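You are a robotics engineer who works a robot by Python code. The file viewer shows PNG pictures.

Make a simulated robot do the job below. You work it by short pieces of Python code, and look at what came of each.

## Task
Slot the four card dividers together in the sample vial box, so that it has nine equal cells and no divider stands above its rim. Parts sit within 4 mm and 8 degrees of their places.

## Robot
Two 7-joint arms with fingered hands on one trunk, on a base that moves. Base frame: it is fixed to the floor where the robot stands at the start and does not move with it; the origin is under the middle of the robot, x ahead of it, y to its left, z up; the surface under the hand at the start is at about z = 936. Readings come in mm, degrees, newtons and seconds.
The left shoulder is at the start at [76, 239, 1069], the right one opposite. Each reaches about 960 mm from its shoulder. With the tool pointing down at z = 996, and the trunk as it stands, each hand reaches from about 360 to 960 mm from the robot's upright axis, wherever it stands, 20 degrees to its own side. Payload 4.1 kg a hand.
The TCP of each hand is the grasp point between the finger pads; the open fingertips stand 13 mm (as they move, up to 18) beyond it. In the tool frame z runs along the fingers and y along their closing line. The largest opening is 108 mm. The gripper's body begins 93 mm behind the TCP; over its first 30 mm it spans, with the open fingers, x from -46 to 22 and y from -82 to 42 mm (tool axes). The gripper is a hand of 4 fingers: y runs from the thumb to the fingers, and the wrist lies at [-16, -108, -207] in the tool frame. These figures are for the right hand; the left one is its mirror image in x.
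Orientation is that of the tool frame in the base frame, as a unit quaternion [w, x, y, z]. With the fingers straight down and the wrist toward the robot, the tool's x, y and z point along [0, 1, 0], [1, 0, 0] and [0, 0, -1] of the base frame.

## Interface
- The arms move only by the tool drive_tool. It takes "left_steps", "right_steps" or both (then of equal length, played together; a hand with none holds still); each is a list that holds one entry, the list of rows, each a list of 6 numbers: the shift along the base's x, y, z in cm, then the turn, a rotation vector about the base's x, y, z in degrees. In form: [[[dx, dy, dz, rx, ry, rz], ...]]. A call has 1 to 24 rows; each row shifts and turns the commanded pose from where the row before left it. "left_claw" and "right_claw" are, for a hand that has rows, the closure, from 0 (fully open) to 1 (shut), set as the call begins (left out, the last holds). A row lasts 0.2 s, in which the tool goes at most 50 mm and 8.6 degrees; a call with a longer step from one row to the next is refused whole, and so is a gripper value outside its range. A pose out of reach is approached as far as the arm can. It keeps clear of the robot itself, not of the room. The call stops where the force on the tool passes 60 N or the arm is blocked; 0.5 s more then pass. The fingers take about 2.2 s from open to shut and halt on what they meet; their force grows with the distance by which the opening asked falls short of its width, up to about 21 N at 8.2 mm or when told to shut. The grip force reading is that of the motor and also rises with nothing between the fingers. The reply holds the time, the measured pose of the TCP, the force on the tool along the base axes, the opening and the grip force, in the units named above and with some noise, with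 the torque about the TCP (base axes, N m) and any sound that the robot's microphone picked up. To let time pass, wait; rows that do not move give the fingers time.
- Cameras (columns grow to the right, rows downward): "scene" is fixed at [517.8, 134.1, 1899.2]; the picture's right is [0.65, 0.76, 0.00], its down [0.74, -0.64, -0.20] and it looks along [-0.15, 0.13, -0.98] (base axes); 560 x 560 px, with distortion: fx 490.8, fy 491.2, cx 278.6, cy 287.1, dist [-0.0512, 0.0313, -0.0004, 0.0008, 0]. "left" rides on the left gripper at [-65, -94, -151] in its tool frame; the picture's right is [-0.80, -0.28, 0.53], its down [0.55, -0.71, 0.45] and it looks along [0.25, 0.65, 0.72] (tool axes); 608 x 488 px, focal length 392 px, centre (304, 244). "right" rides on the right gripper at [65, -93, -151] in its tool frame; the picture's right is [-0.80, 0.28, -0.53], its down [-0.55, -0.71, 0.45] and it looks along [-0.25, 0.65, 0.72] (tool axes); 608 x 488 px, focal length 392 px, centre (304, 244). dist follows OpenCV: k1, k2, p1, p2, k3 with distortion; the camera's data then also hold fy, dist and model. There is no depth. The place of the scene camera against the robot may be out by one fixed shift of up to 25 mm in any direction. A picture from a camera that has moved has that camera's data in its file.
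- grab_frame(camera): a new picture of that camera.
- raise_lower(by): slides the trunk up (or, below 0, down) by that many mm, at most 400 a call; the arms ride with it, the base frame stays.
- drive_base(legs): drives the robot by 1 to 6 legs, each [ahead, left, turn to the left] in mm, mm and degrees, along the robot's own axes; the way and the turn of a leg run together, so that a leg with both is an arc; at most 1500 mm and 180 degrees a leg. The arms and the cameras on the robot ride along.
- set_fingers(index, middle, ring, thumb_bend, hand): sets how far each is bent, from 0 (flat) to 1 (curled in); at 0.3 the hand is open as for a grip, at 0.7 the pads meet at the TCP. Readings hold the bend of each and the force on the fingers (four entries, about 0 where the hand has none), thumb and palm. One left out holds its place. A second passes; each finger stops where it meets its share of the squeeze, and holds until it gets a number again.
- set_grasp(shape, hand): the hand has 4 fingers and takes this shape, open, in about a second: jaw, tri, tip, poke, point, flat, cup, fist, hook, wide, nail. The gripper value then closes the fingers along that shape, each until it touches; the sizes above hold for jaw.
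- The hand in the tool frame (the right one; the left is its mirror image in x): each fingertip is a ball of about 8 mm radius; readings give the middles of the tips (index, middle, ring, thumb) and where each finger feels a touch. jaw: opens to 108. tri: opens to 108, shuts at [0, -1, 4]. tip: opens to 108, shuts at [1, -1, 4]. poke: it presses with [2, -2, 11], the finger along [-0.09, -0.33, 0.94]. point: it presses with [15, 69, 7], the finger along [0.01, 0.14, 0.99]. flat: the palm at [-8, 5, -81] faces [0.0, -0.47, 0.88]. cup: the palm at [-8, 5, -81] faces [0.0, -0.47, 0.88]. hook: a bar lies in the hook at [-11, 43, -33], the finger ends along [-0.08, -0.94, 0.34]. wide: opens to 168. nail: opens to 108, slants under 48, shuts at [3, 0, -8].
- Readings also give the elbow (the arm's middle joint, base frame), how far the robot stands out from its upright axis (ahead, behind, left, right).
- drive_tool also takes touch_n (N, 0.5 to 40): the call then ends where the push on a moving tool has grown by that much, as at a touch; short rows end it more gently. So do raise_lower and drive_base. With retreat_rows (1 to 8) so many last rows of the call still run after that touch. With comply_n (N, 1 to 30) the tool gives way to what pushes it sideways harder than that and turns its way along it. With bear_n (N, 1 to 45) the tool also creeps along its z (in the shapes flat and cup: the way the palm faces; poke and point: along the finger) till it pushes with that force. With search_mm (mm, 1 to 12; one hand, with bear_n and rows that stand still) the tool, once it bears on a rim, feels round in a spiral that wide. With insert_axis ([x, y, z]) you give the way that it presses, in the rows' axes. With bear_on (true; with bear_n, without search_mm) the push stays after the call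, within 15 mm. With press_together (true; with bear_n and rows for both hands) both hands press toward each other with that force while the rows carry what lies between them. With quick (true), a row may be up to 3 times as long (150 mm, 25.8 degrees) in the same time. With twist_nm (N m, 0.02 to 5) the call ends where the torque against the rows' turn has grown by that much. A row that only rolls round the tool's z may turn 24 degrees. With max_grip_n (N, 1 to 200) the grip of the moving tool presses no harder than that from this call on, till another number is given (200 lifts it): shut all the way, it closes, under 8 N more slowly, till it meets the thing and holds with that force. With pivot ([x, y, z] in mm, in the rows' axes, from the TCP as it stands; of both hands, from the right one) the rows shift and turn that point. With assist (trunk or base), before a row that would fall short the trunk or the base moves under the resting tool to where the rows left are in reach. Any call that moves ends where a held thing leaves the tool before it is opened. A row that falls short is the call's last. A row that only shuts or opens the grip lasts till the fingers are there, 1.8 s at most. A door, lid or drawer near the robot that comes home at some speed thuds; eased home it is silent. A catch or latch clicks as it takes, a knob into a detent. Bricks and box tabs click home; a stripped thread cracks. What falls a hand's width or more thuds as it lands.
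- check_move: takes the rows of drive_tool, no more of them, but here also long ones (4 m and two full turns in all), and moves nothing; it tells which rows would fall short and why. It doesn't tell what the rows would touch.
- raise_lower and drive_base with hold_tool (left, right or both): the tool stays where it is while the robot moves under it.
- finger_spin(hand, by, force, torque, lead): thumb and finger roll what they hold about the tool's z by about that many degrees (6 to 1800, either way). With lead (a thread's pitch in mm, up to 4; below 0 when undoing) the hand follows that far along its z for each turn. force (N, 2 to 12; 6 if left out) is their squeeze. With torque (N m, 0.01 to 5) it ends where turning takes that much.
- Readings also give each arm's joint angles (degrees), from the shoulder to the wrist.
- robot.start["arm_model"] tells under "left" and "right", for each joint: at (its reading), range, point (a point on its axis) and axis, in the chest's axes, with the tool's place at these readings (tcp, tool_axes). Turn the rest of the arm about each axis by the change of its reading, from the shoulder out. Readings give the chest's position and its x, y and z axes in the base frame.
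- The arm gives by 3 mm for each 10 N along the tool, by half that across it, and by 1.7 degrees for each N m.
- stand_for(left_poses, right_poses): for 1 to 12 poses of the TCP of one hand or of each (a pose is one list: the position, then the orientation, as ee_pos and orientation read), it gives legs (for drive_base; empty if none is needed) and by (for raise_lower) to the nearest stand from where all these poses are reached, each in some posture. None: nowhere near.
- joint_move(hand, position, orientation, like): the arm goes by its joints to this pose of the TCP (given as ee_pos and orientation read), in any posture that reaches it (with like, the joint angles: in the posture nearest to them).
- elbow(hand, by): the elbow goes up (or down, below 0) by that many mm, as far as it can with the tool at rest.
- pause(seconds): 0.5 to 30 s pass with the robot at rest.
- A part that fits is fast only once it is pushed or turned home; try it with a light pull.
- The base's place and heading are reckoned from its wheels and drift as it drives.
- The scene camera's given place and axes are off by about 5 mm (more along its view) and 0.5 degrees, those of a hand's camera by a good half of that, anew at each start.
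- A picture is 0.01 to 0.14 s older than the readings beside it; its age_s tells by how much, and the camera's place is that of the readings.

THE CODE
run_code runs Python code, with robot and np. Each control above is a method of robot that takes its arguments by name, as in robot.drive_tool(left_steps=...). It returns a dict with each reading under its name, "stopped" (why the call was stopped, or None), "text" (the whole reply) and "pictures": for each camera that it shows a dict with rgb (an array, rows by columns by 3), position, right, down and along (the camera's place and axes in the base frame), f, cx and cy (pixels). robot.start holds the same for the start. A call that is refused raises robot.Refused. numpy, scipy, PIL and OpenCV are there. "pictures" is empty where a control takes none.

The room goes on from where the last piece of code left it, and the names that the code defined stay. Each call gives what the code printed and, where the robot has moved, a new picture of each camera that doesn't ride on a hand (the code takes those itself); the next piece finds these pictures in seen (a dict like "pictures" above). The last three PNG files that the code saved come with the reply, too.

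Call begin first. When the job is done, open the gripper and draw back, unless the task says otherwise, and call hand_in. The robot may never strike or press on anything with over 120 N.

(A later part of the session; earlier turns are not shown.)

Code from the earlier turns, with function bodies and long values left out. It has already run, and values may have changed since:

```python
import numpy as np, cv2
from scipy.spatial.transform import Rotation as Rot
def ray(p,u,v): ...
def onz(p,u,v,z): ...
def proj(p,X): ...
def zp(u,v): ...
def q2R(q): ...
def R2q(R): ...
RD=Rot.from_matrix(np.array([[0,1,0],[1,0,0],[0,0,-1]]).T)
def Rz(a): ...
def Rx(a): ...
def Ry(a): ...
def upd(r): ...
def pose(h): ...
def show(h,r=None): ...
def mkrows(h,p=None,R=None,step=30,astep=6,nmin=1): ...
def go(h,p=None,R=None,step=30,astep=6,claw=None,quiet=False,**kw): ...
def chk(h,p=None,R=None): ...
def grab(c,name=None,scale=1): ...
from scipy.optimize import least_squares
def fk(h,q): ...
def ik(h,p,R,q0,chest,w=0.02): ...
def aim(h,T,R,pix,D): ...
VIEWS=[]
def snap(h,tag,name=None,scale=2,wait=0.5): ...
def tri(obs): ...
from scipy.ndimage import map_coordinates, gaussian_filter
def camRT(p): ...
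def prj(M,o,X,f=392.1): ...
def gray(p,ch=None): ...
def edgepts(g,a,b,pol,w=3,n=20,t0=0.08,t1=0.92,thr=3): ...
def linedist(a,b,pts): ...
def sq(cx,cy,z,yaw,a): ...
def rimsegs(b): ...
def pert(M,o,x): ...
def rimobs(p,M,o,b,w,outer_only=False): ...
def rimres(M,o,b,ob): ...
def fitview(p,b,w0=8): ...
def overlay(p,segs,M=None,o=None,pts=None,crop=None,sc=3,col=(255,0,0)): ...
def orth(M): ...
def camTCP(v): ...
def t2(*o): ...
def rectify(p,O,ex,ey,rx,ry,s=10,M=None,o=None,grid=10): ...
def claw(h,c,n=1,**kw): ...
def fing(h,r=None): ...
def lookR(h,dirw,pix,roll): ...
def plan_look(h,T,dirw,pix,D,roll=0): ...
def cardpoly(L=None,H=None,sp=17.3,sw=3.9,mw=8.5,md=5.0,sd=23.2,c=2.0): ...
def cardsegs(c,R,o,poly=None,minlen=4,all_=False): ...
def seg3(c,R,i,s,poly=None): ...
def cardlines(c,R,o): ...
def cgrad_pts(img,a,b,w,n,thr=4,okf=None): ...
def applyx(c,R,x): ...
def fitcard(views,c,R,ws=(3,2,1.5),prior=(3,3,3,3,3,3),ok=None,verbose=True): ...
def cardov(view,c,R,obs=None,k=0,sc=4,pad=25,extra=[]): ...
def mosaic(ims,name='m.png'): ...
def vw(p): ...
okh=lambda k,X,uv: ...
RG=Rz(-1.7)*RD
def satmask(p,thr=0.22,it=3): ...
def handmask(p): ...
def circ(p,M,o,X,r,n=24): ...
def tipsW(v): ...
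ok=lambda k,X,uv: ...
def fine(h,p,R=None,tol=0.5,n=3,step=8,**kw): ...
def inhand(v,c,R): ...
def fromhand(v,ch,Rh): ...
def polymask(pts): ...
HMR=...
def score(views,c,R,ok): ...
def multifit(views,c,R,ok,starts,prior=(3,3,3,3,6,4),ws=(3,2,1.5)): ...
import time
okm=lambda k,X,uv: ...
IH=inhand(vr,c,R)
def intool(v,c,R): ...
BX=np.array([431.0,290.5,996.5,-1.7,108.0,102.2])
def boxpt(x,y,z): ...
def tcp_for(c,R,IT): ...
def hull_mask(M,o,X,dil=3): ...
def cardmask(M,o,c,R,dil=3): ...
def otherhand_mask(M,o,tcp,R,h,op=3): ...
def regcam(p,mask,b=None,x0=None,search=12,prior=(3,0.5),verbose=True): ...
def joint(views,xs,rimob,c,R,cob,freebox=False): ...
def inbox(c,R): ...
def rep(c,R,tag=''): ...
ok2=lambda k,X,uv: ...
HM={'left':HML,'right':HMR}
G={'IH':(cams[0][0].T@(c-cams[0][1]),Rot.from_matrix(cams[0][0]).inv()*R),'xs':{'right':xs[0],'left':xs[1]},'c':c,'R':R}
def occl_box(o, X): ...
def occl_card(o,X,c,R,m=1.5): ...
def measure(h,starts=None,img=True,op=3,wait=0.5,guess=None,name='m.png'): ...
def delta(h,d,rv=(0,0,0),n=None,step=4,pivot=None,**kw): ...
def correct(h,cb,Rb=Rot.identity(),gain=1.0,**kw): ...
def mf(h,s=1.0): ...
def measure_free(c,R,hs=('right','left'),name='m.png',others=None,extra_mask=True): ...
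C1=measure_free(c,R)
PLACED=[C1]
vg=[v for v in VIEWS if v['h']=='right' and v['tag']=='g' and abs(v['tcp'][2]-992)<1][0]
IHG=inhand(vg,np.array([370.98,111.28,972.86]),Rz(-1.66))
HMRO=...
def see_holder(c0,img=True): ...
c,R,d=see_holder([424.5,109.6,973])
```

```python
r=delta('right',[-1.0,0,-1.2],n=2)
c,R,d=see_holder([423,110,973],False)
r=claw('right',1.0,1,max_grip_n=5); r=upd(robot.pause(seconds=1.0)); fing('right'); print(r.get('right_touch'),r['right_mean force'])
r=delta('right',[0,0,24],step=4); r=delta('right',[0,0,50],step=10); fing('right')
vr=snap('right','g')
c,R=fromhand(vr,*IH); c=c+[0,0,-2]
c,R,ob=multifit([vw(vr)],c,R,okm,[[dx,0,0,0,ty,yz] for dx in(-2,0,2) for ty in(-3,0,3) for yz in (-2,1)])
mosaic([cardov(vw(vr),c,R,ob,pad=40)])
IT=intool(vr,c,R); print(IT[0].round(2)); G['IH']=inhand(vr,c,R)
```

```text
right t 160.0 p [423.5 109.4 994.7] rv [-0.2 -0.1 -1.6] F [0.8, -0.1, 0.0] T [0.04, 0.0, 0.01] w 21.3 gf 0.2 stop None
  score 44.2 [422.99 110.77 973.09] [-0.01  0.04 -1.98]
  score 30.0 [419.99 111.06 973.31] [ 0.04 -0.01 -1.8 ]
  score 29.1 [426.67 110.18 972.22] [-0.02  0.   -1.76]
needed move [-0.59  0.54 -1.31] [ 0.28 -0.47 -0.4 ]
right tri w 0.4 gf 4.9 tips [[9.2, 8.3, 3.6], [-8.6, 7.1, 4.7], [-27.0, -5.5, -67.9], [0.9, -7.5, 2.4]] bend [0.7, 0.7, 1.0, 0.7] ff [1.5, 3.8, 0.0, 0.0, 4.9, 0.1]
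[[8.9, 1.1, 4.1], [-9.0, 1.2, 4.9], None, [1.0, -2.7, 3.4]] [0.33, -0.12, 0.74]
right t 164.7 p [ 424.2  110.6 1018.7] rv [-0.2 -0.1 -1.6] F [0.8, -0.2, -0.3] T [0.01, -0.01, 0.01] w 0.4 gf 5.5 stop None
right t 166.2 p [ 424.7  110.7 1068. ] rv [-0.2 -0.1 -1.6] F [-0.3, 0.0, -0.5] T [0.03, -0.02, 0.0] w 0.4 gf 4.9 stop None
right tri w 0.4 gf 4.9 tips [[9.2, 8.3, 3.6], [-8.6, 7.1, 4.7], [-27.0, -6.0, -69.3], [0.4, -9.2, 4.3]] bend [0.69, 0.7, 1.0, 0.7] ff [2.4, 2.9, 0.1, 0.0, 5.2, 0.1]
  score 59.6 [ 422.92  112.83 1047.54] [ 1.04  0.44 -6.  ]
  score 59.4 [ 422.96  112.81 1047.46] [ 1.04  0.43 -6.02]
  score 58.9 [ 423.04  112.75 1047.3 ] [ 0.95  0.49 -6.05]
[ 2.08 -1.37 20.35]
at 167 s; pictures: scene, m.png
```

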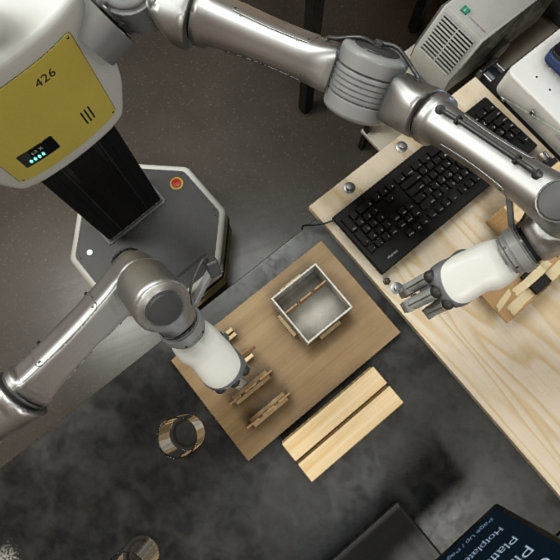

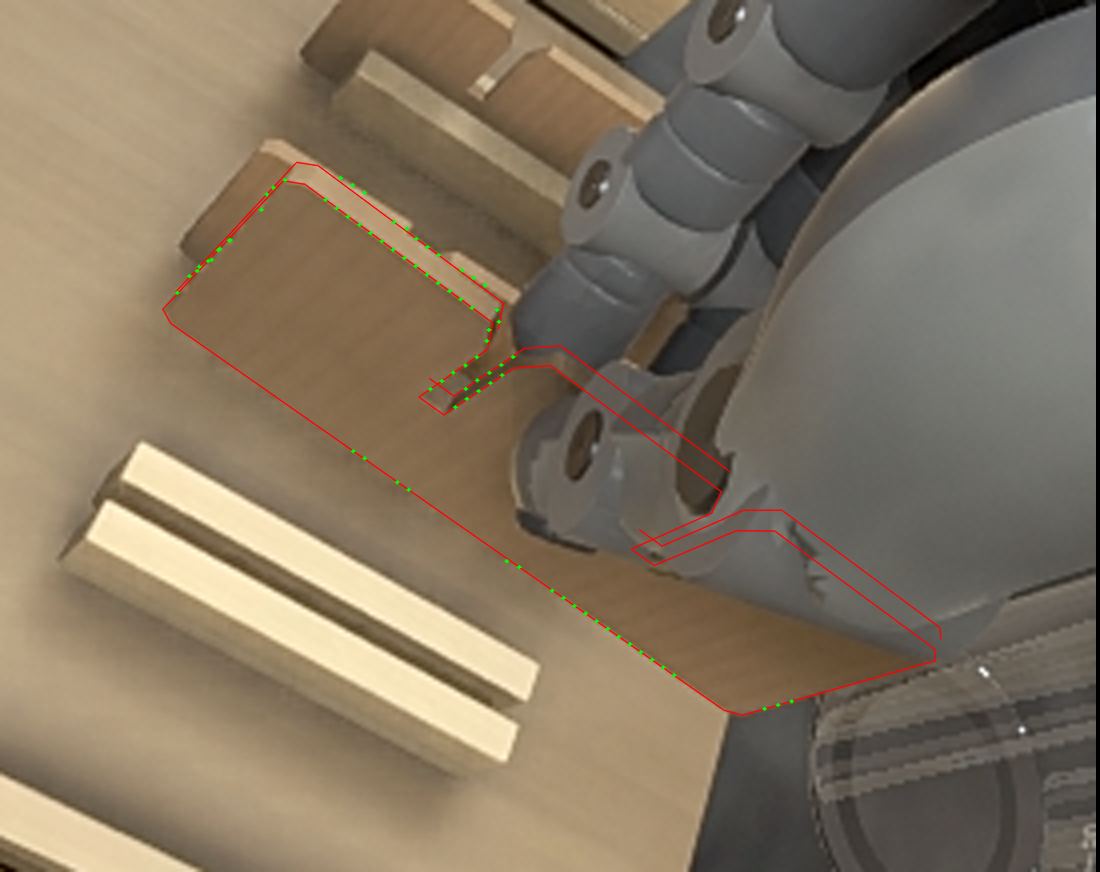

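```python
pt,Rt=tcp_for(boxpt(17.8,0,22.5+15),Rz(-1.7),IT); pt=pt+[0,3,2]; print(pt,(Rt*RD.inv()).as_rotvec(degrees=True))
r=go('right',[pt[0],130,1085],Rt,step=20); r=go('right',pt+[0,0,25],Rt,step=20); r=go('right',pt,Rt,step=8)
c,R=measure('right')
```

```text
[ 450.05754334  291.40819374 1056.40191882] [-1.27907767 -0.52895084  2.67592756]
right t 167.5 p [ 451.2  129.9 1085.4] rv [-1.  -0.3  2.6] F [-0.5, -1.1, 0.3] T [0.01, -0.04, -0.01] w 0.4 gf 4.9 stop None
right t 169.8 p [ 448.   290.  1082.4] rv [-1.4 -0.7  2.5] F [-0.3, 0.6, -0.1] T [0.01, 0.0, 0.0] w 0.4 gf 5.6 stop None
right t 171.1 p [ 450.2  292.5 1055.2] rv [-1.5 -0.6  2.9] F [0.7, 0.1, 0.3] T [0.01, 0.02, -0.02] w 0.4 gf 5.2 stop None
  score 113.5 [ 445.37  287.62 1030.47] [-0.83  1.06 -4.07]
  score 113.5 [ 445.37  287.62 1030.47] [-0.83  1.05 -4.07]
  score 113.5 [ 445.37  287.62 1030.47] [-0.82  1.05 -4.07]
med 0.07 in box: c [14.57 -2.75 34.99] rot [-0.03  0.86 -2.28] 
   corners [[12.2, -52.7, 12.5], [16.2, 47.2, 12.4], [12.9, -52.7, 57.5], [16.9, 47.2, 57.4]]
right tri w 0.4 gf 4.8 tips [[9.2, 8.3, 3.6], [-8.0, 5.9, 5.0], [-26.9, -5.8, -70.2], [0.4, -9.2, 4.3]] bend [0.69, 0.7, 1.0, 0.7] ff [2.3, 2.9, 0.0, 0.1, 5.3, 0.0]
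at 172 s; pictures: scene, m.png
```

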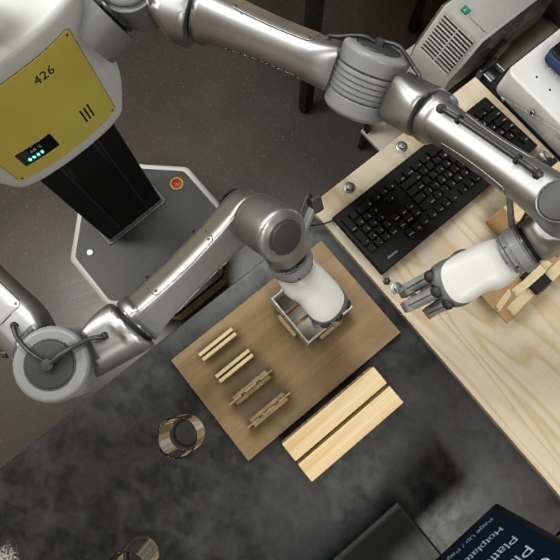

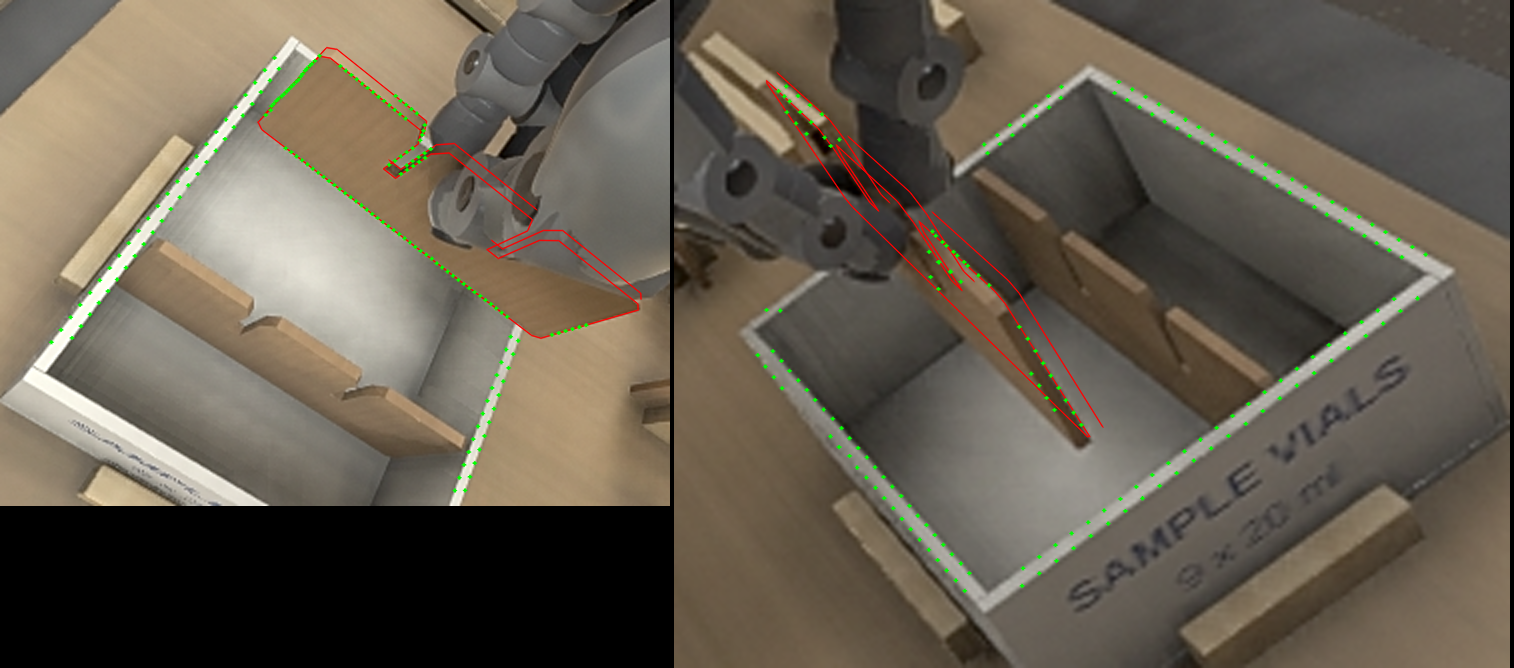

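```python
def gimg(p):
    if p.get('_g') is None: p['_g']=gaussian_filter(255*(p['rgb']/255.)**0.8,(0.5,0.5,0))
    return p['_g']
def fixedobs(p,M,o,mask,w):
    out=[]
    for j,(c,R) in enumerate(PLACED):
        for i,s,cr in cardsegs(c,R,o):
            A,B=seg3(c,R,i,s); a,b=prj(M,o,[A,B]); ln=np.linalg.norm(b-a)
            if ln<6: continue
            f=lambda t,uv: not mask[int(uv[1]),int(uv[0])] and not occl_box(o,A+(B-A)*t) and not any(occl_card(o,A+(B-A)*t,*P) for jj,P in enumerate(PLACED) if jj!=j)
            pts=cgrad_pts(gimg(p),a,b,w,max(2,int(ln/6)),okf=f)
            if len(pts): out.append((A,B,pts))
    return out
def rimres(M,o,b,ob):
    r=[linedist(*prj(M,o,[A,B]),pts) for (A,B),pts in zip(rimsegs(b),ob[:8])]
    r+=[linedist(*prj(M,o,[A,B]),pts) for A,B,pts in ob[8:]]
    return np.concatenate(r)
def obpts(ob): return list(ob[:8])+[q[2] for q in ob[8:]]
USEFIX={'on':True}
def regcam(p,mask,b=None,x0=None,search=12,prior=(3,0.5),verbose=True):
    b=BX if b is None else b; M,o=camRT(p); x=np.zeros(6) if x0 is None else np.array(x0,float); g=gray(p)
    cands=[x]
    if search:
        rid=g-gaussian_filter(g,2.5); rid[mask]=0; sat=satmask(p); rid=rid*(sat<0.2)
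        Cc=sq(*b[:4],(b[4]+b[5])/2); P=np.vstack([Cc[i]+np.linspace(0,1,40)[:,None]*(Cc[(i+1)%4]-Cc[i]) for i in range(4)])
        best=(-1e9,None); D=(b[:3]-o)@M[:,2]
        for dz in(-3,0,3):
            xx=x+[0,0,dz,0,0,0]; uv=prj(*pert(M,o,xx),P)
            for du in range(-search,search+1):
                for dv in range(-search,search+1):
                    sc=map_coordinates(rid,[uv[:,1]+dv,uv[:,0]+du],order=1).sum()
                    if sc>best[0]: best=(sc,xx+[-du*D/392,-dv*D/392,0,0,0,0])
        cands+=[best[1]]+[best[1]+[dx,dy,0,0,0,0] for dx,dy in((2,0),(-2,0),(0,2),(0,-2))]
    res=[]
    for x in cands:
        for w in(3,2,1.5):
            ob=rimobs(p,*pert(M,o,x),b,w); ob=[q[~mask[q[:,1].astype(int),q[:,0].astype(int)]] if len(q) else q for q in ob]
            if USEFIX['on']: ob+=fixedobs(p,*pert(M,o,x),mask,w)
            s=least_squares(lambda x:np.r_[rimres(*pert(M,o,x),b,ob),x[:3]/prior[0]*0.3,x[3:]/prior[1]*0.3],x,loss='cauchy',f_scale=0.35*w/1.5,xtol=1e-4,ftol=1e-4); x=s.x
        res.append((np.exp(-0.5*(s.fun[:-6]/0.3)**2).sum(),x,ob))
    res.sort(key=lambda t:-t[0]); sc,x,ob=res[0]
    if verbose: print('cam',p['h'],x.round(2),'scores',[round(t[0]) for t in res])
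    return x,ob
def measure(h,starts=None,img=True,op=3,wait=0.5,guess=None,name='m.png',reuse=False,wide=False):
    oh='left' if h=='right' else 'right'
    if reuse: v,w=G['v'],G['w']
    else: v=snap(h,'m',wait=wait); w=dict(grab(oh)); w['h']=oh
    M,o=pert(*camRT(v),G['xs'][h])
    c,R=guess or (o+M@G['IH'][0],Rot.from_matrix(M)*G['IH'][1])
    m1=HM[h]|cardmask(M,o,c,R,5); x1,ob1=regcam(v,m1,x0=G['xs'][h],search=8)
    M,o=pert(*camRT(v),x1)
    if guess is None: c,R=o+M@G['IH'][0],Rot.from_matrix(M)*G['IH'][1]
    tcpw=v['tcp']+(o-v['position'])
    M2,o2=pert(*camRT(w),G['xs'][oh]); ohm=otherhand_mask(M2,o2,tcpw,v['R'],h,op)
    x2,ob2=regcam(w,HM[oh]|ohm|cardmask(M2,o2,c,R,5),x0=G['xs'][oh],search=8)
    M2,o2=pert(*camRT(w),x2); ohm=otherhand_mask(M2,o2,tcpw,v['R'],h,op)|HM[oh]
    views=[(v,M,o),(w,M2,o2)]
    ok=lambda k,X,uv: not (HM[h],ohm)[k][int(uv[1]),int(uv[0])] and not occl_box(views[k][2],X) and not any(occl_card(views[k][2],X,*P) for P in PLACED)
    ax=R.apply([0,1,0]); ry=(c-o)/np.linalg.norm(c-o)
    starts=starts or [[0,0,0,0,0,0],[0,0,0,*(2*ax[:2]),1.5],[0,0,0,*(-2*ax[:2]),-1.5],[0,0,0,*(2*ax[:2]),-1.5],[0,0,0,*(-2*ax[:2]),1.5]]
    if wide: starts=[np.array(s,float)+np.r_[ry*k,0,0,0] for s in starts for k in(-4,0,4)]
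    c,R,ob=multifit(views,c,R,ok,starts)
    cams,b,c,R,xs,e=joint([v,w],[x1,x2],[ob1,ob2],c,R,ob)
    G.update(IH=(cams[0][0].T@(c-cams[0][1]),Rot.from_matrix(cams[0][0]).inv()*R),c=c,R=R,v=v,w=w,cams=cams); G['xs'][h]=xs[0]; G['xs'][oh]=xs[1]
    rep(c,R,'med %.2f'%e); fing(h)
    if img:
        ims=[]
        for k,p in enumerate((v,w)):
            uv=prj(*cams[k],np.vstack(rimsegs(b)+cardlines(c,R,cams[k][1]))); x0,y0=np.maximum(uv.min(0)-15,0).astype(int); x1_,y1=np.minimum(uv.max(0)+15,[608,488]).astype(int)
            sc=max(3,int(900/max(x1_-x0,y1-y0)))
            ims.append(overlay(p,cardlines(c,R,cams[k][1]),*cams[k],pts=np.vstack([q[3] for q in ob if q[0]==k]+obpts([ob1,ob2][k])),crop=(x0,y0,x1_,y1),sc=sc))
        mosaic(ims,name)
    return c,R
t=time.time(); G['xs']['right']=np.array([0.3,2.4,2.8,-0.2,0.3,0])
c,R=measure('right',reuse=True,wide=True); print(time.time()-t)
```

```text
cam right [ 0.99  3.59  3.73 -0.15  0.31 -0.37] scores [175, 175, 175, 175, 96, 39]
cam left [-0.15 -1.33  5.88 -0.28  0.08  0.24] scores [183, 183, 183, 183, 183, 183]
  score 139.8 [ 448.52  287.76 1030.8 ] [-0.77  0.78 -3.95]
  score 139.8 [ 448.52  287.76 1030.8 ] [-0.77  0.78 -3.95]
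  score 139.8 [ 448.52  287.76 1030.8 ] [-0.77  0.78 -3.95]
med 0.07 in box: c [17.63 -2.3  34.27] rot [-0.74  0.8  -2.26] 
   corners [[15.3, -52.5, 12.4], [19.3, 47.4, 11.1], [16.0, -52.0, 57.4], [19.9, 47.9, 56.1]]
right tri w 0.4 gf 4.8 tips [[9.2, 8.3, 3.6], [-8.0, 5.9, 5.0], [-26.9, -5.8, -70.2], [0.4, -9.2, 4.3]] bend [0.69, 0.7, 1.0, 0.7] ff [2.3, 2.9, 0.0, 0.1, 5.3, 0.0]
28.904887676239014
at 172 s; pictures: m.png
```

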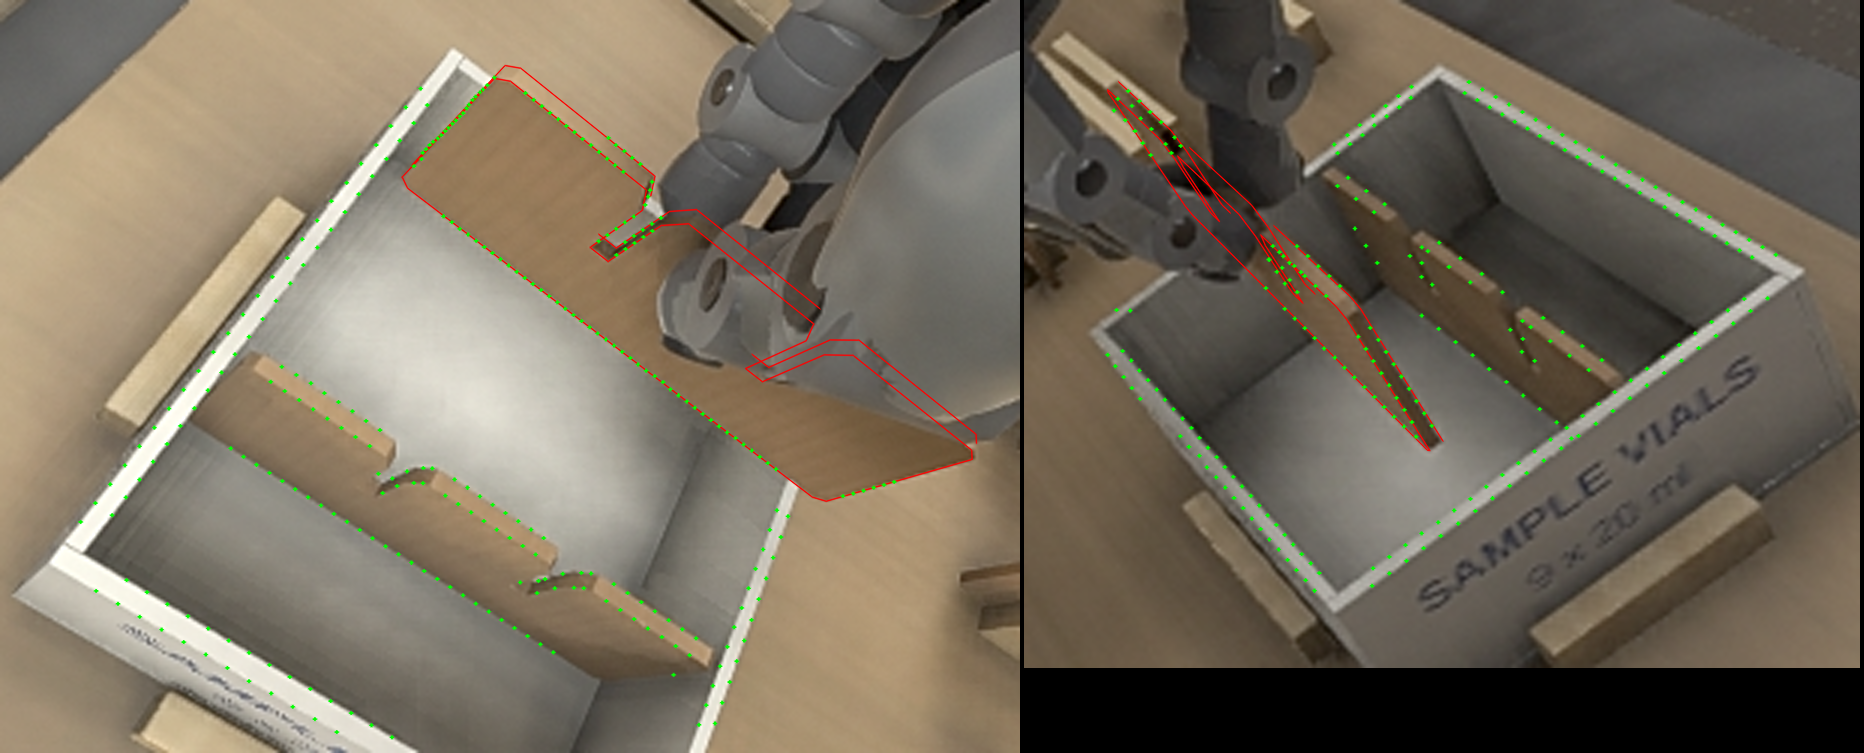

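```python
r=correct('right',[17.8,-0.2,22.5+4])
c,R=measure('right',starts=[[0]*6,[0,0,0,0,1.5,1],[0,0,0,0,-1.5,-1]])
```

```text
move [-0.11  1.9  -7.74] [ 0.71 -0.82  2.26]
right t 172.5 p [ 450.3  292.6 1046.7] rv [-0.7 -1.4  4.9] F [-0.6, 0.4, -0.2] T [0.05, 0.02, -0.02] w 0.4 gf 5.1 stop None
cam right [ 1.46  3.17  3.19 -0.17  0.17 -0.24] scores [162, 162, 162, 100, 86, 85]
cam left [-0.15 -1.3   5.84 -0.28  0.08  0.23] scores [173, 173, 173, 173, 173, 173]
  score 140.7 [ 449.45  289.77 1022.83] [ 0.08 -0.   -2.19]
  score 140.7 [ 449.45  289.77 1022.83] [ 0.08 -0.01 -2.19]
  score 140.7 [ 449.45  289.77 1022.83] [ 0.08 -0.01 -2.19]
med 0.08 in box: c [18.52 -0.25 26.28] rot [ 0.12  0.03 -0.5 ] 
   corners [[18.1, -50.2, 3.7], [18.9, 49.8, 3.9], [18.1, -50.3, 48.7], [19.0, 49.7, 48.9]]
right tri w 0.4 gf 5.6 tips [[9.2, 8.3, 3.6], [-8.0, 5.9, 5.0], [-26.9, -5.8, -70.2], [0.4, -9.2, 4.3]] bend [0.69, 0.7, 1.0, 0.7] ff [2.2, 2.9, 0.0, 0.0, 5.1, 0.1]
at 173 s; pictures: scene, m.png
```

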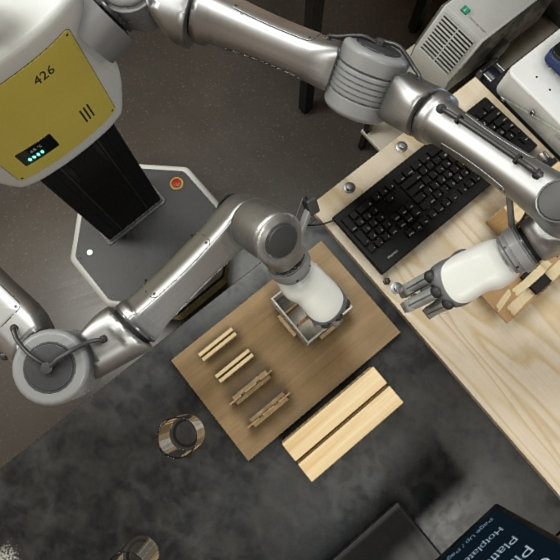

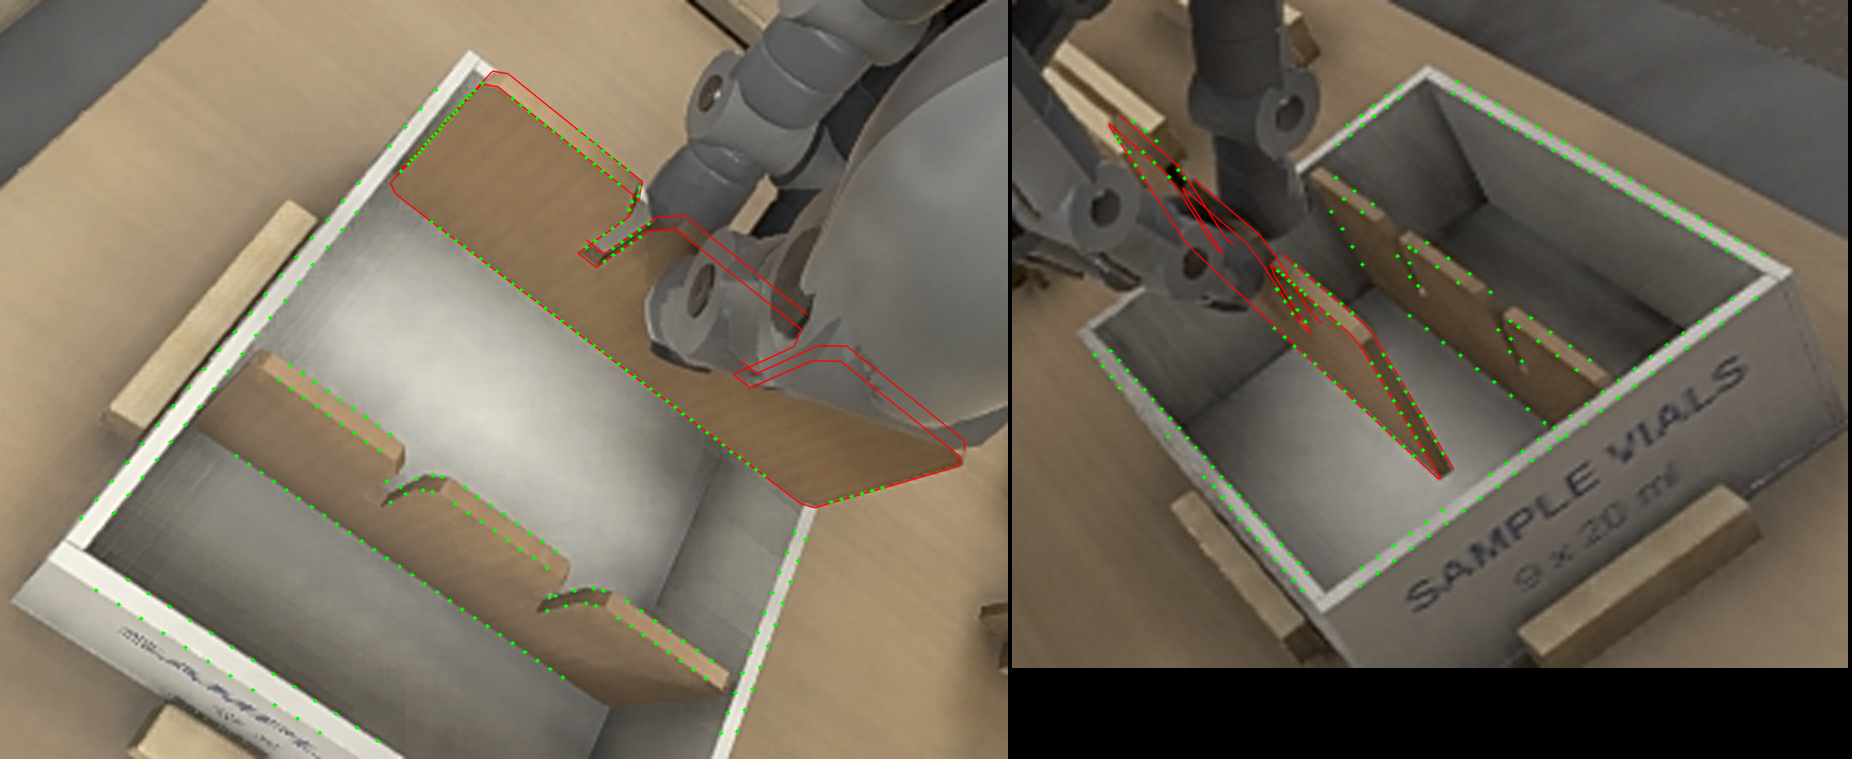

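```python
S3=[[0]*6,[0,0,0,0,1.5,1],[0,0,0,0,-1.5,-1]]
r=delta('right',[0,0,-18],touch_n=2.5,step=2)
c,R=measure('right',starts=S3,img=False)
if not r['stopped']:
    cb=inbox(c,R)[0]
    r=delta('right',[(17.8-cb[0])*0.6,(-0.2-cb[1])*0.6,-18.5-cb[2]],touch_n=2.5,step=2)
    c,R=measure('right',starts=S3)
```

```text
right t 175.1 p [ 450.9  292.9 1030.4] rv [-0.8 -1.5  4.8] F [0.1, -0.4, -0.4] T [-0.02, 0.02, 0.04] w 0.4 gf 4.9 stop None
cam right [ 0.8   3.73  2.97 -0.09  0.17 -0.31] scores [183, 183, 183, 183, 112, 77]
cam left [ 0.89 -2.08  4.95 -0.34 -0.11  0.38] scores [153, 153, 153, 153, 153, 153]
  score 136.5 [ 448.91  289.2  1005.39] [ 0.27  1.3  -2.4 ]
  score 136.4 [ 448.91  289.2  1005.39] [ 0.27  1.3  -2.4 ]
  score 136.4 [ 448.91  289.2  1005.39] [ 0.27  1.3  -2.4 ]
med 0.07 in box: c [17.98 -0.79  8.86] rot [ 0.17  1.35 -0.71] 
   corners [[16.8, -50.7, -13.8], [18.1, 49.3, -13.5], [17.9, -50.9, 31.2], [19.1, 49.1, 31.5]]
right tri w 0.4 gf 5.1 tips [[9.2, 8.3, 3.6], [-9.5, 6.3, 4.3], [-26.9, -5.8, -70.2], [0.4, -8.3, 3.6]] bend [0.69, 0.7, 1.0, 0.7] ff [2.1, 2.9, 0.1, 0.0, 4.9, 0.1]
right t 178.8 p [ 451.9  292.6 1000.8] rv [-0.8 -1.5  4.9] F [-0.7, 1.3, -0.4] T [0.0, 0.0, 0.0] w 0.4 gf 4.9 stop None
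cam right [ 1.32  3.9   3.18 -0.08  0.13 -0.31] scores [182, 182, 182, 182, 182, 81]
cam left [ 0.4  -1.55  5.41 -0.38  0.01  0.14] scores [132, 132, 132, 132, 132, 132]
  score 117.5 [449.54 289.68 976.21] [-0.08  1.46 -2.36]
  score 117.5 [449.54 289.68 976.21] [-0.08  1.46 -2.36]
  score 117.5 [449.54 289.68 976.21] [-0.08  1.45 -2.37]
med 0.07 in box: c [ 18.55  -0.28 -20.28] rot [-0.12  1.46 -0.67] 
   corners [[17.4, -50.3, -42.7], [18.6, 49.7, -42.9], [18.5, -50.2, 2.3], [19.7, 49.8, 2.1]]
right tri w 0.4 gf 5.2 tips [[9.2, 8.3, 3.6], [-9.5, 6.3, 4.3], [-26.9, -5.8, -70.2], [0.4, -8.3, 3.6]] bend [0.69, 0.7, 1.0, 0.7] ff [2.1, 2.8, 0.1, 0.0, 4.9, 0.1]
at 179 s; pictures: scene, m.png
```

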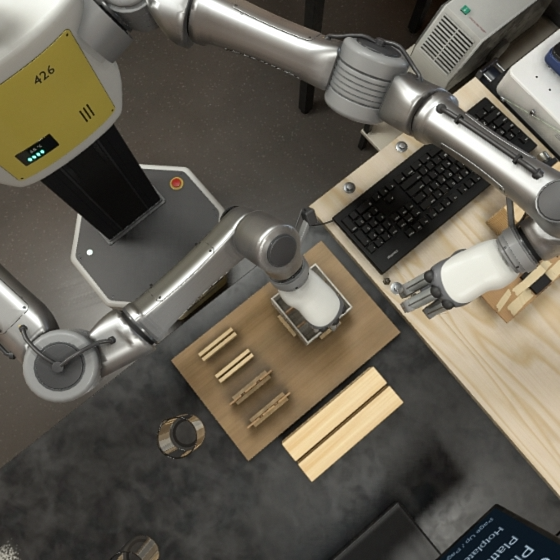

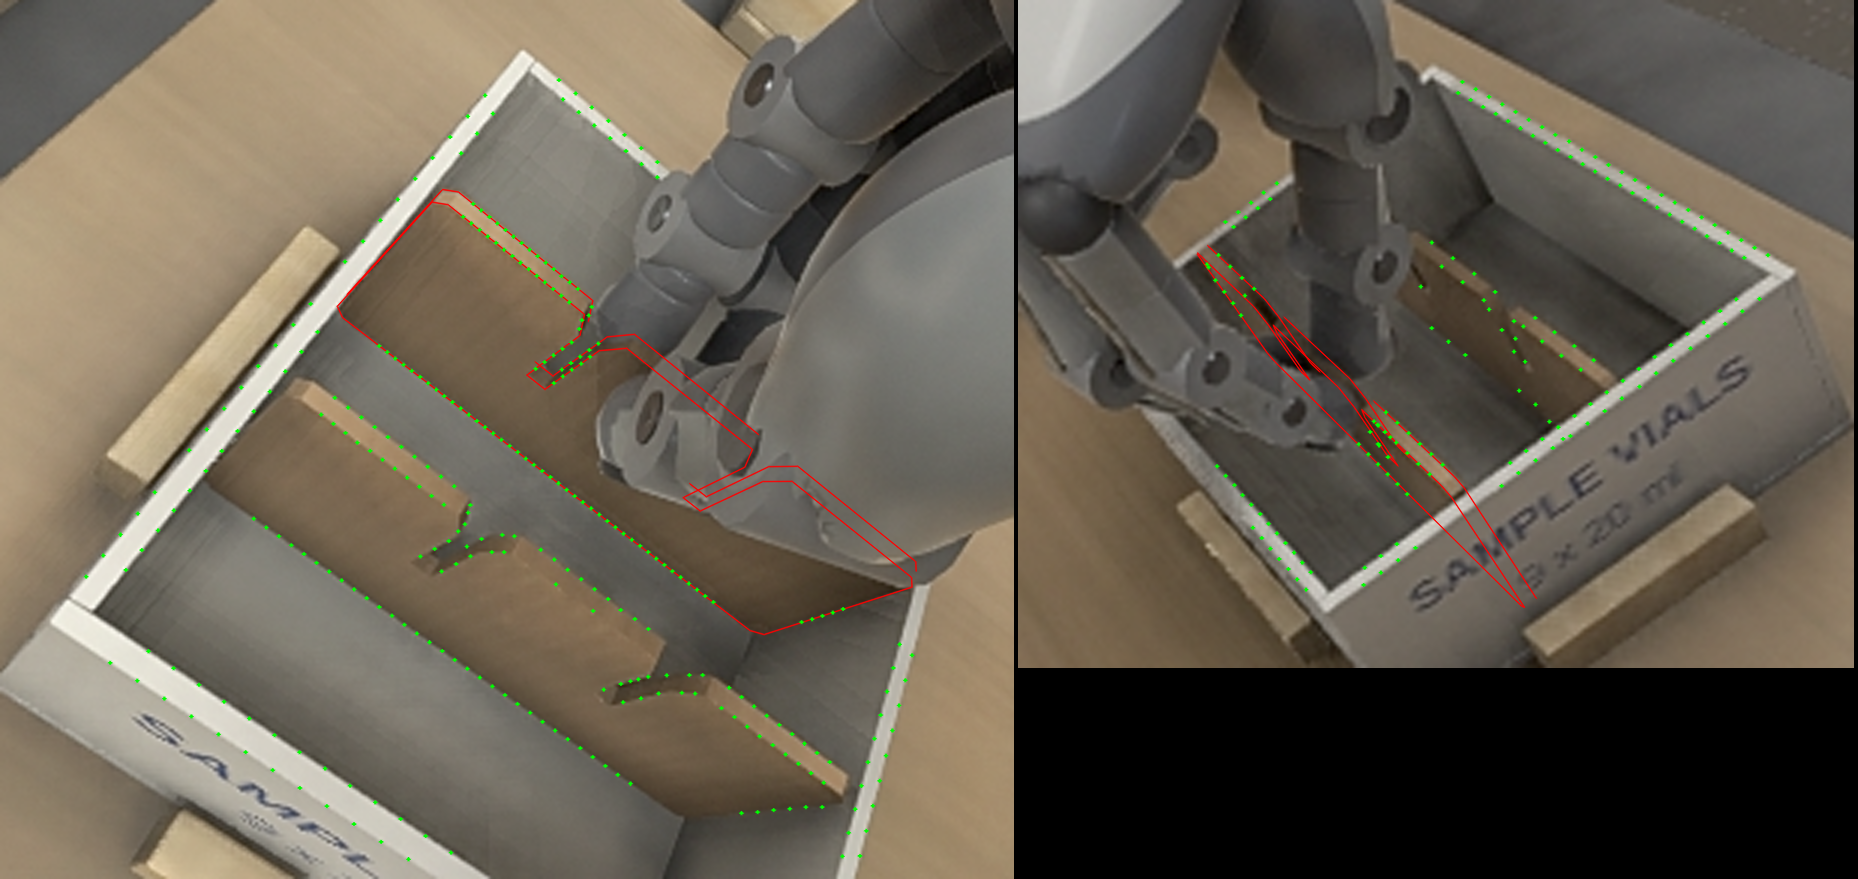

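```python
r=delta('right',[-0.5,0,-2.8],[0,-0.5,0],touch_n=2,step=0.8); mf('right')
c,R=measure('right',starts=S3,img=False)
r=claw('right',1.0,3,max_grip_n=2.5); mf('right'); 
c,R=measure('right',starts=S3)
```

```text
right t 180.2 p [451.  294.5 999.1] rv [-0.8 -1.5  4.9] F [-0.4, -0.1, -0.1] T [-0.02, 0.0, -0.02] w 0.4 gf 5.1 stop None
meanF [-0.12, 0.15, 0.13] p [451.0, 294.1, 998.9]
cam right [ 2.03  4.37  3.44  0.    0.07 -0.3 ] scores [188, 188, 188, 186, 85, 83]
cam left [ 0.38 -1.65  5.31 -0.39  0.01  0.15] scores [132, 132, 132, 132, 132, 132]
  score 117.6 [448.59 290.39 973.67] [-0.19  1.14 -2.08]
  score 117.6 [448.59 290.39 973.67] [-0.19  1.13 -2.09]
  score 117.6 [448.59 290.39 973.67] [-0.19  1.13 -2.09]
med 0.07 in box: c [ 17.58   0.41 -22.82] rot [-0.21  1.13 -0.39] 
   corners [[16.8, -49.7, -45.1], [17.5, 50.3, -45.5], [17.7, -49.5, -0.1], [18.4, 50.5, -0.5]]
right tri w 0.4 gf 4.4 tips [[9.2, 8.3, 3.6], [-9.5, 6.3, 4.3], [-26.9, -5.8, -70.2], [0.4, -8.3, 3.6]] bend [0.69, 0.7, 1.0, 0.7] ff [2.1, 2.9, 0.0, 0.1, 4.9, 0.1]
meanF [0.18, -0.17, 0.16] p [451.0, 294.1, 998.9]
cam right [ 2.11  4.32  3.38  0.03  0.04 -0.32] scores [182, 182, 182, 182, 83, 65]
cam left [ 0.37 -1.57  5.28 -0.4   0.    0.12] scores [130, 130, 130, 130, 130, 130]
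  score 120.2 [449.45 290.62 973.42] [ 0.56 -0.89 -0.06]
  score 120.2 [449.45 290.62 973.42] [ 0.56 -0.89 -0.06]
  score 120.2 [449.45 290.62 973.42] [ 0.56 -0.89 -0.06]
med 0.07 in box: c [ 18.44   0.67 -23.08] rot [ 0.57 -0.89  1.64] 
   corners [[20.2, -49.1, -46.1], [17.3, 50.9, -45.1], [19.5, -49.5, -1.1], [16.7, 50.4, -0.1]]
right tri w 0.4 gf 2.6 tips [[10.2, 8.4, 4.0], [-9.8, 6.2, 5.3], [-26.1, -6.8, -65.5], [1.2, -8.8, 3.5]] bend [0.7, 0.7, 0.98, 0.7] ff [1.3, 1.6, 0.0, 0.0, 3.0, 0.1]
at 184 s; pictures: scene, m.png
```

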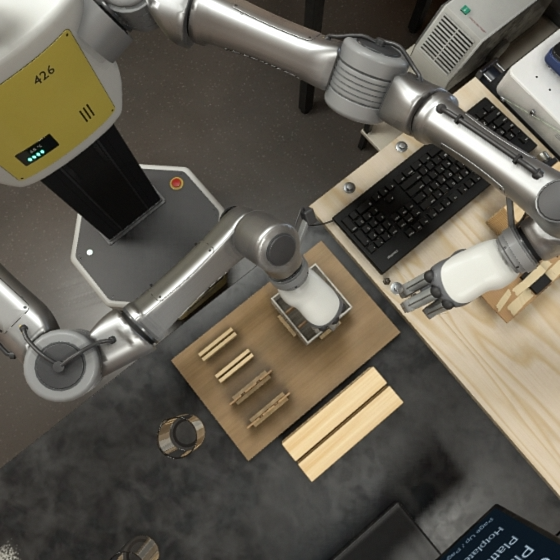

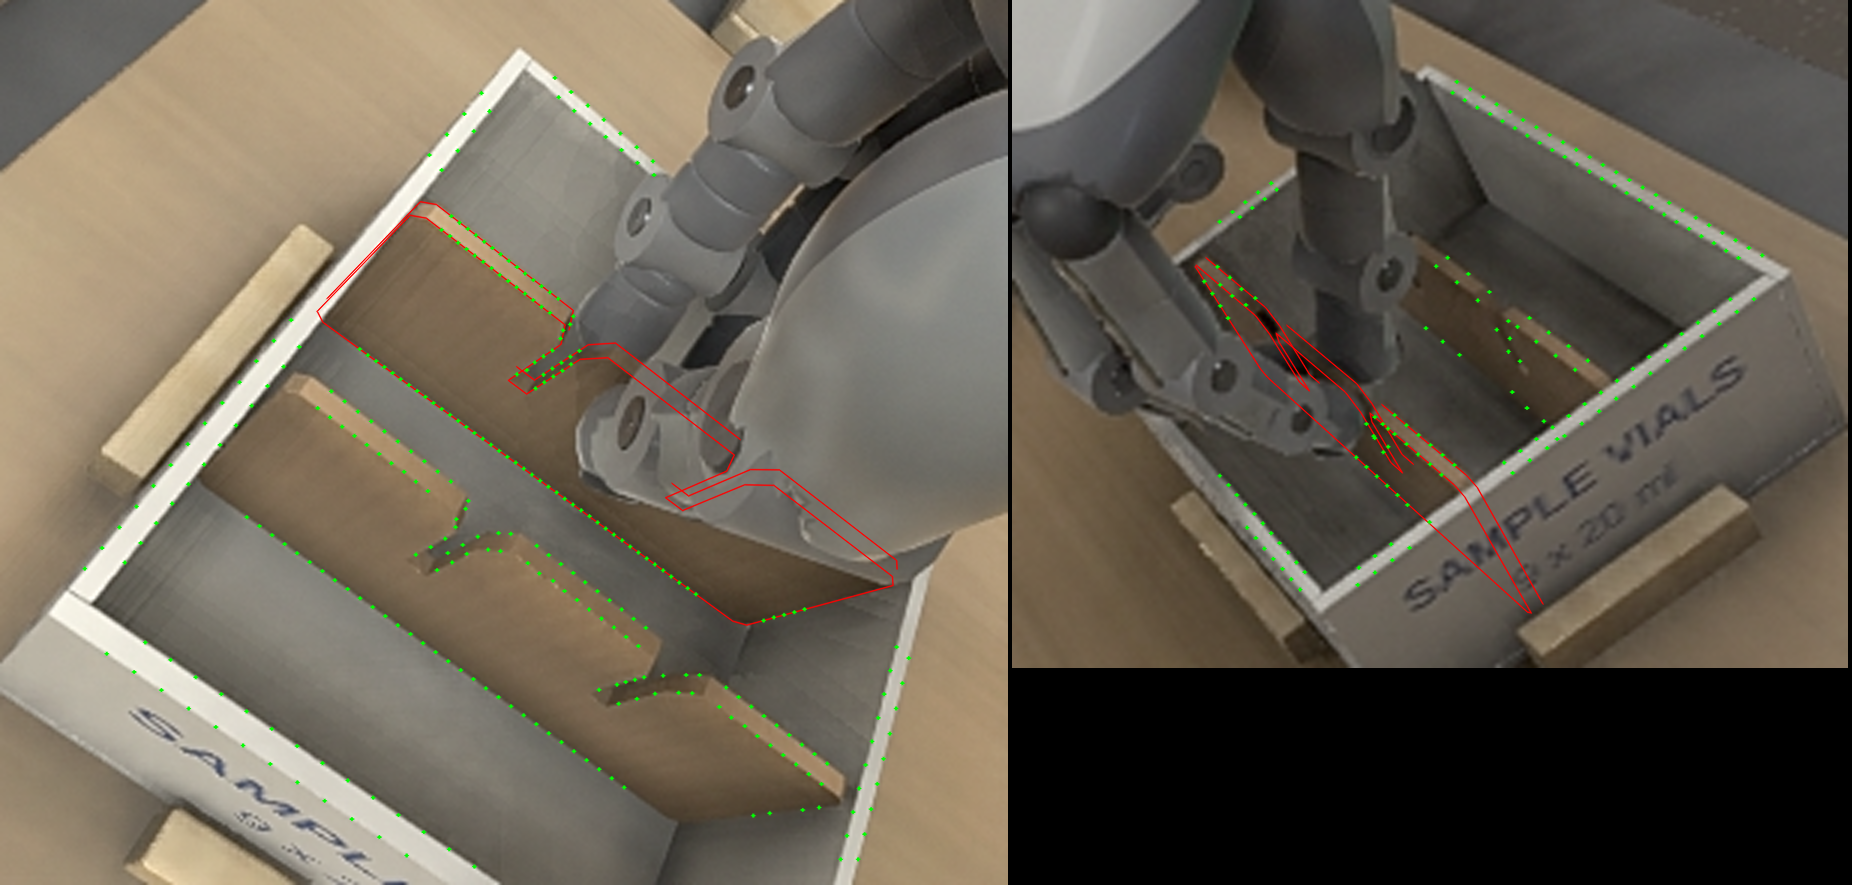

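```python
r=claw('right',1.0,3,max_grip_n=1); mf('right'); 
c,R=measure('right',starts=S3,img=False)
cb,Rb=inbox(c,R); rv=Rb.as_rotvec(degrees=True)
foot=cb+Rb.apply([0,0,-22.5]); print('foot',foot)
r=delta('right',[(17.6-foot[0])*0.6,(-0.3-cb[1])*0.5,0],[0,-rv[1]*0.7,-rv[2]*0.8],n=3,pivot=[0,0,-42]); mf('right')
c,R=measure('right',starts=S3,img=False)
```

```text
meanF [-0.17, 0.28, 0.11] p [451.0, 294.1, 998.9]
cam right [ 2.1   4.3   3.39  0.02  0.04 -0.33] scores [188, 188, 188, 188, 188, 83]
cam left [ 0.34 -1.43  5.36 -0.38  0.01  0.11] scores [131, 131, 131, 131, 131, 131]
  score 118.6 [448.86 290.34 973.36] [-0.22  0.23 -1.01]
  score 118.6 [448.86 290.34 973.36] [-0.22  0.23 -1.01]
  score 118.6 [448.86 290.34 973.36] [-0.22  0.23 -1.01]
med 0.07 in box: c [ 17.86   0.36 -23.12] rot [-0.24  0.23  0.68] 
   corners [[18.4, -49.7, -45.4], [17.2, 50.3, -45.8], [18.5, -49.5, -0.4], [17.4, 50.5, -0.8]]
right tri w 0.4 gf 0.9 tips [[10.6, 9.4, 3.8], [-9.8, 6.2, 5.3], [-26.6, -7.9, -62.0], [1.2, -8.8, 3.5]] bend [0.69, 0.7, 0.97, 0.7] ff [1.0, 1.3, 0.0, 0.1, 2.2, 0.0]
foot [ 17.76502898   0.26855008 -45.62278809]
right t 187.6 p [451.8 292.1 999.1] rv [-0.8 -1.8  4.6] F [0.5, 0.1, 0.1] T [-0.01, 0.0, 0.01] w 0.4 gf 0.6 stop None
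meanF [-0.4, -0.02, -0.13] p [449.3, 292.4, 999.1]
cam right [ 0.75  4.71  2.97  0.    0.12 -0.29] scores [185, 185, 185, 185, 85, 49]
cam left [ 0.35 -1.5   5.3  -0.39  0.01  0.11] scores [135, 135, 135, 135, 135, 135]
  score 117.3 [448.26 289.37 973.94] [ 0.12  0.03 -1.47]
  score 117.3 [448.26 289.37 973.94] [ 0.12  0.03 -1.47]
  score 117.3 [448.26 289.37 973.94] [ 0.12  0.04 -1.47]
med 0.07 in box: c [ 17.28  -0.62 -22.55] rot [0.11 0.04 0.23] 
   corners [[17.5, -50.6, -45.1], [17.1, 49.4, -45.0], [17.5, -50.7, -0.1], [17.1, 49.3, 0.0]]
right tri w 0.4 gf 1.6 tips [[10.6, 9.4, 3.8], [-9.8, 6.2, 5.3], [-26.6, -7.9, -62.0], [1.2, -8.8, 3.5]] bend [0.69, 0.7, 0.97, 0.7] ff [1.0, 1.4, 0.1, 0.0, 2.2, 0.0]
at 189 s; pictures: scene
```

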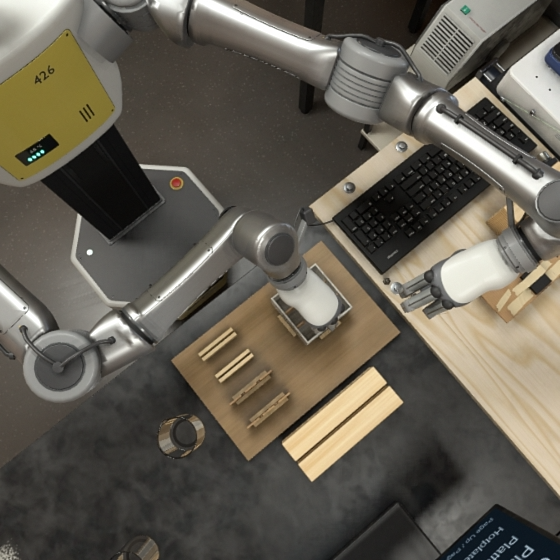

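```python
r=delta('right',[0,0,-1.2],n=3); mf('right')
c,R=measure('right',starts=S3,img=False)
```

```text
right t 189.8 p [450.2 293.6 999.8] rv [-0.4 -2.   4.8] F [-0.5, 0.2, 0.3] T [-0.02, 0.03, -0.01] w 0.4 gf 0.8 stop None
meanF [0.04, -0.41, -0.01] p [450.2, 293.5, 999.8]
cam right [ 0.08  3.73  3.03 -0.09  0.03 -0.3 ] scores [187, 187, 187, 187, 82, 58]
cam left [ 0.44 -1.42  5.29 -0.38 -0.01  0.11] scores [132, 132, 132, 132, 132, 132]
  score 119.8 [448.1  290.39 973.81] [ 0.1   0.05 -1.48]
  score 119.8 [448.1  290.39 973.81] [ 0.1   0.04 -1.48]
  score 119.8 [448.1  290.39 973.81] [ 0.1   0.04 -1.48]
med 0.06 in box: c [ 17.09   0.4  -22.68] rot [0.08 0.05 0.22] 
   corners [[17.3, -49.6, -45.2], [16.9, 50.4, -45.1], [17.3, -49.6, -0.2], [16.9, 50.4, -0.1]]
right tri w 0.4 gf 0.7 tips [[10.6, 9.4, 3.8], [-9.8, 6.2, 5.3], [-26.6, -7.9, -62.0], [1.2, -8.8, 3.5]] bend [0.69, 0.7, 0.97, 0.7] ff [1.0, 1.3, 0.0, 0.1, 2.3, 0.1]
at 191 s; pictures: scene
```

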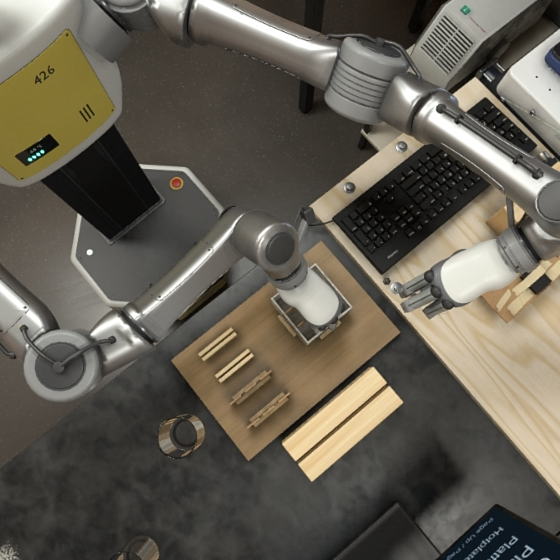

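```python
r=delta('right',[0.2,0,-1.0],n=3); mf('right')
c,R=measure('right',starts=S3,img=False)
```

```text
right t 192.4 p [450.3 293.1 997.9] rv [-0.6 -2.   4.5] F [0.0, 0.5, 0.9] T [0.0, -0.01, 0.0] w 0.4 gf 1.3 stop None
meanF [0.09, 0.34, 0.98] p [450.2, 293.1, 997.7]
cam right [ 1.66  4.99  2.39 -0.13  0.08 -0.28] scores [189, 189, 187, 120, 113, 87]
cam left [ 0.44 -1.47  5.23 -0.39 -0.01  0.11] scores [135, 135, 135, 135, 135, 135]
  score 118.3 [448.54 290.27 972.9 ] [ 0.04 -0.19 -1.58]
  score 118.3 [448.54 290.27 972.9 ] [ 0.04 -0.19 -1.58]
  score 118.3 [448.54 290.27 972.9 ] [ 0.04 -0.2  -1.58]
med 0.07 in box: c [ 17.53   0.29 -23.58] rot [ 0.02 -0.19  0.11] 
   corners [[17.7, -49.7, -46.1], [17.5, 50.3, -46.1], [17.6, -49.7, -1.1], [17.4, 50.3, -1.1]]
right tri w 0.4 gf 1.4 tips [[10.6, 9.4, 3.8], [-9.8, 6.2, 5.3], [-26.6, -7.9, -62.0], [1.2, -8.8, 3.5]] bend [0.69, 0.7, 0.97, 0.7] ff [1.0, 1.4, 0.0, 0.0, 2.5, 0.1]
at 194 s; pictures: scene
```

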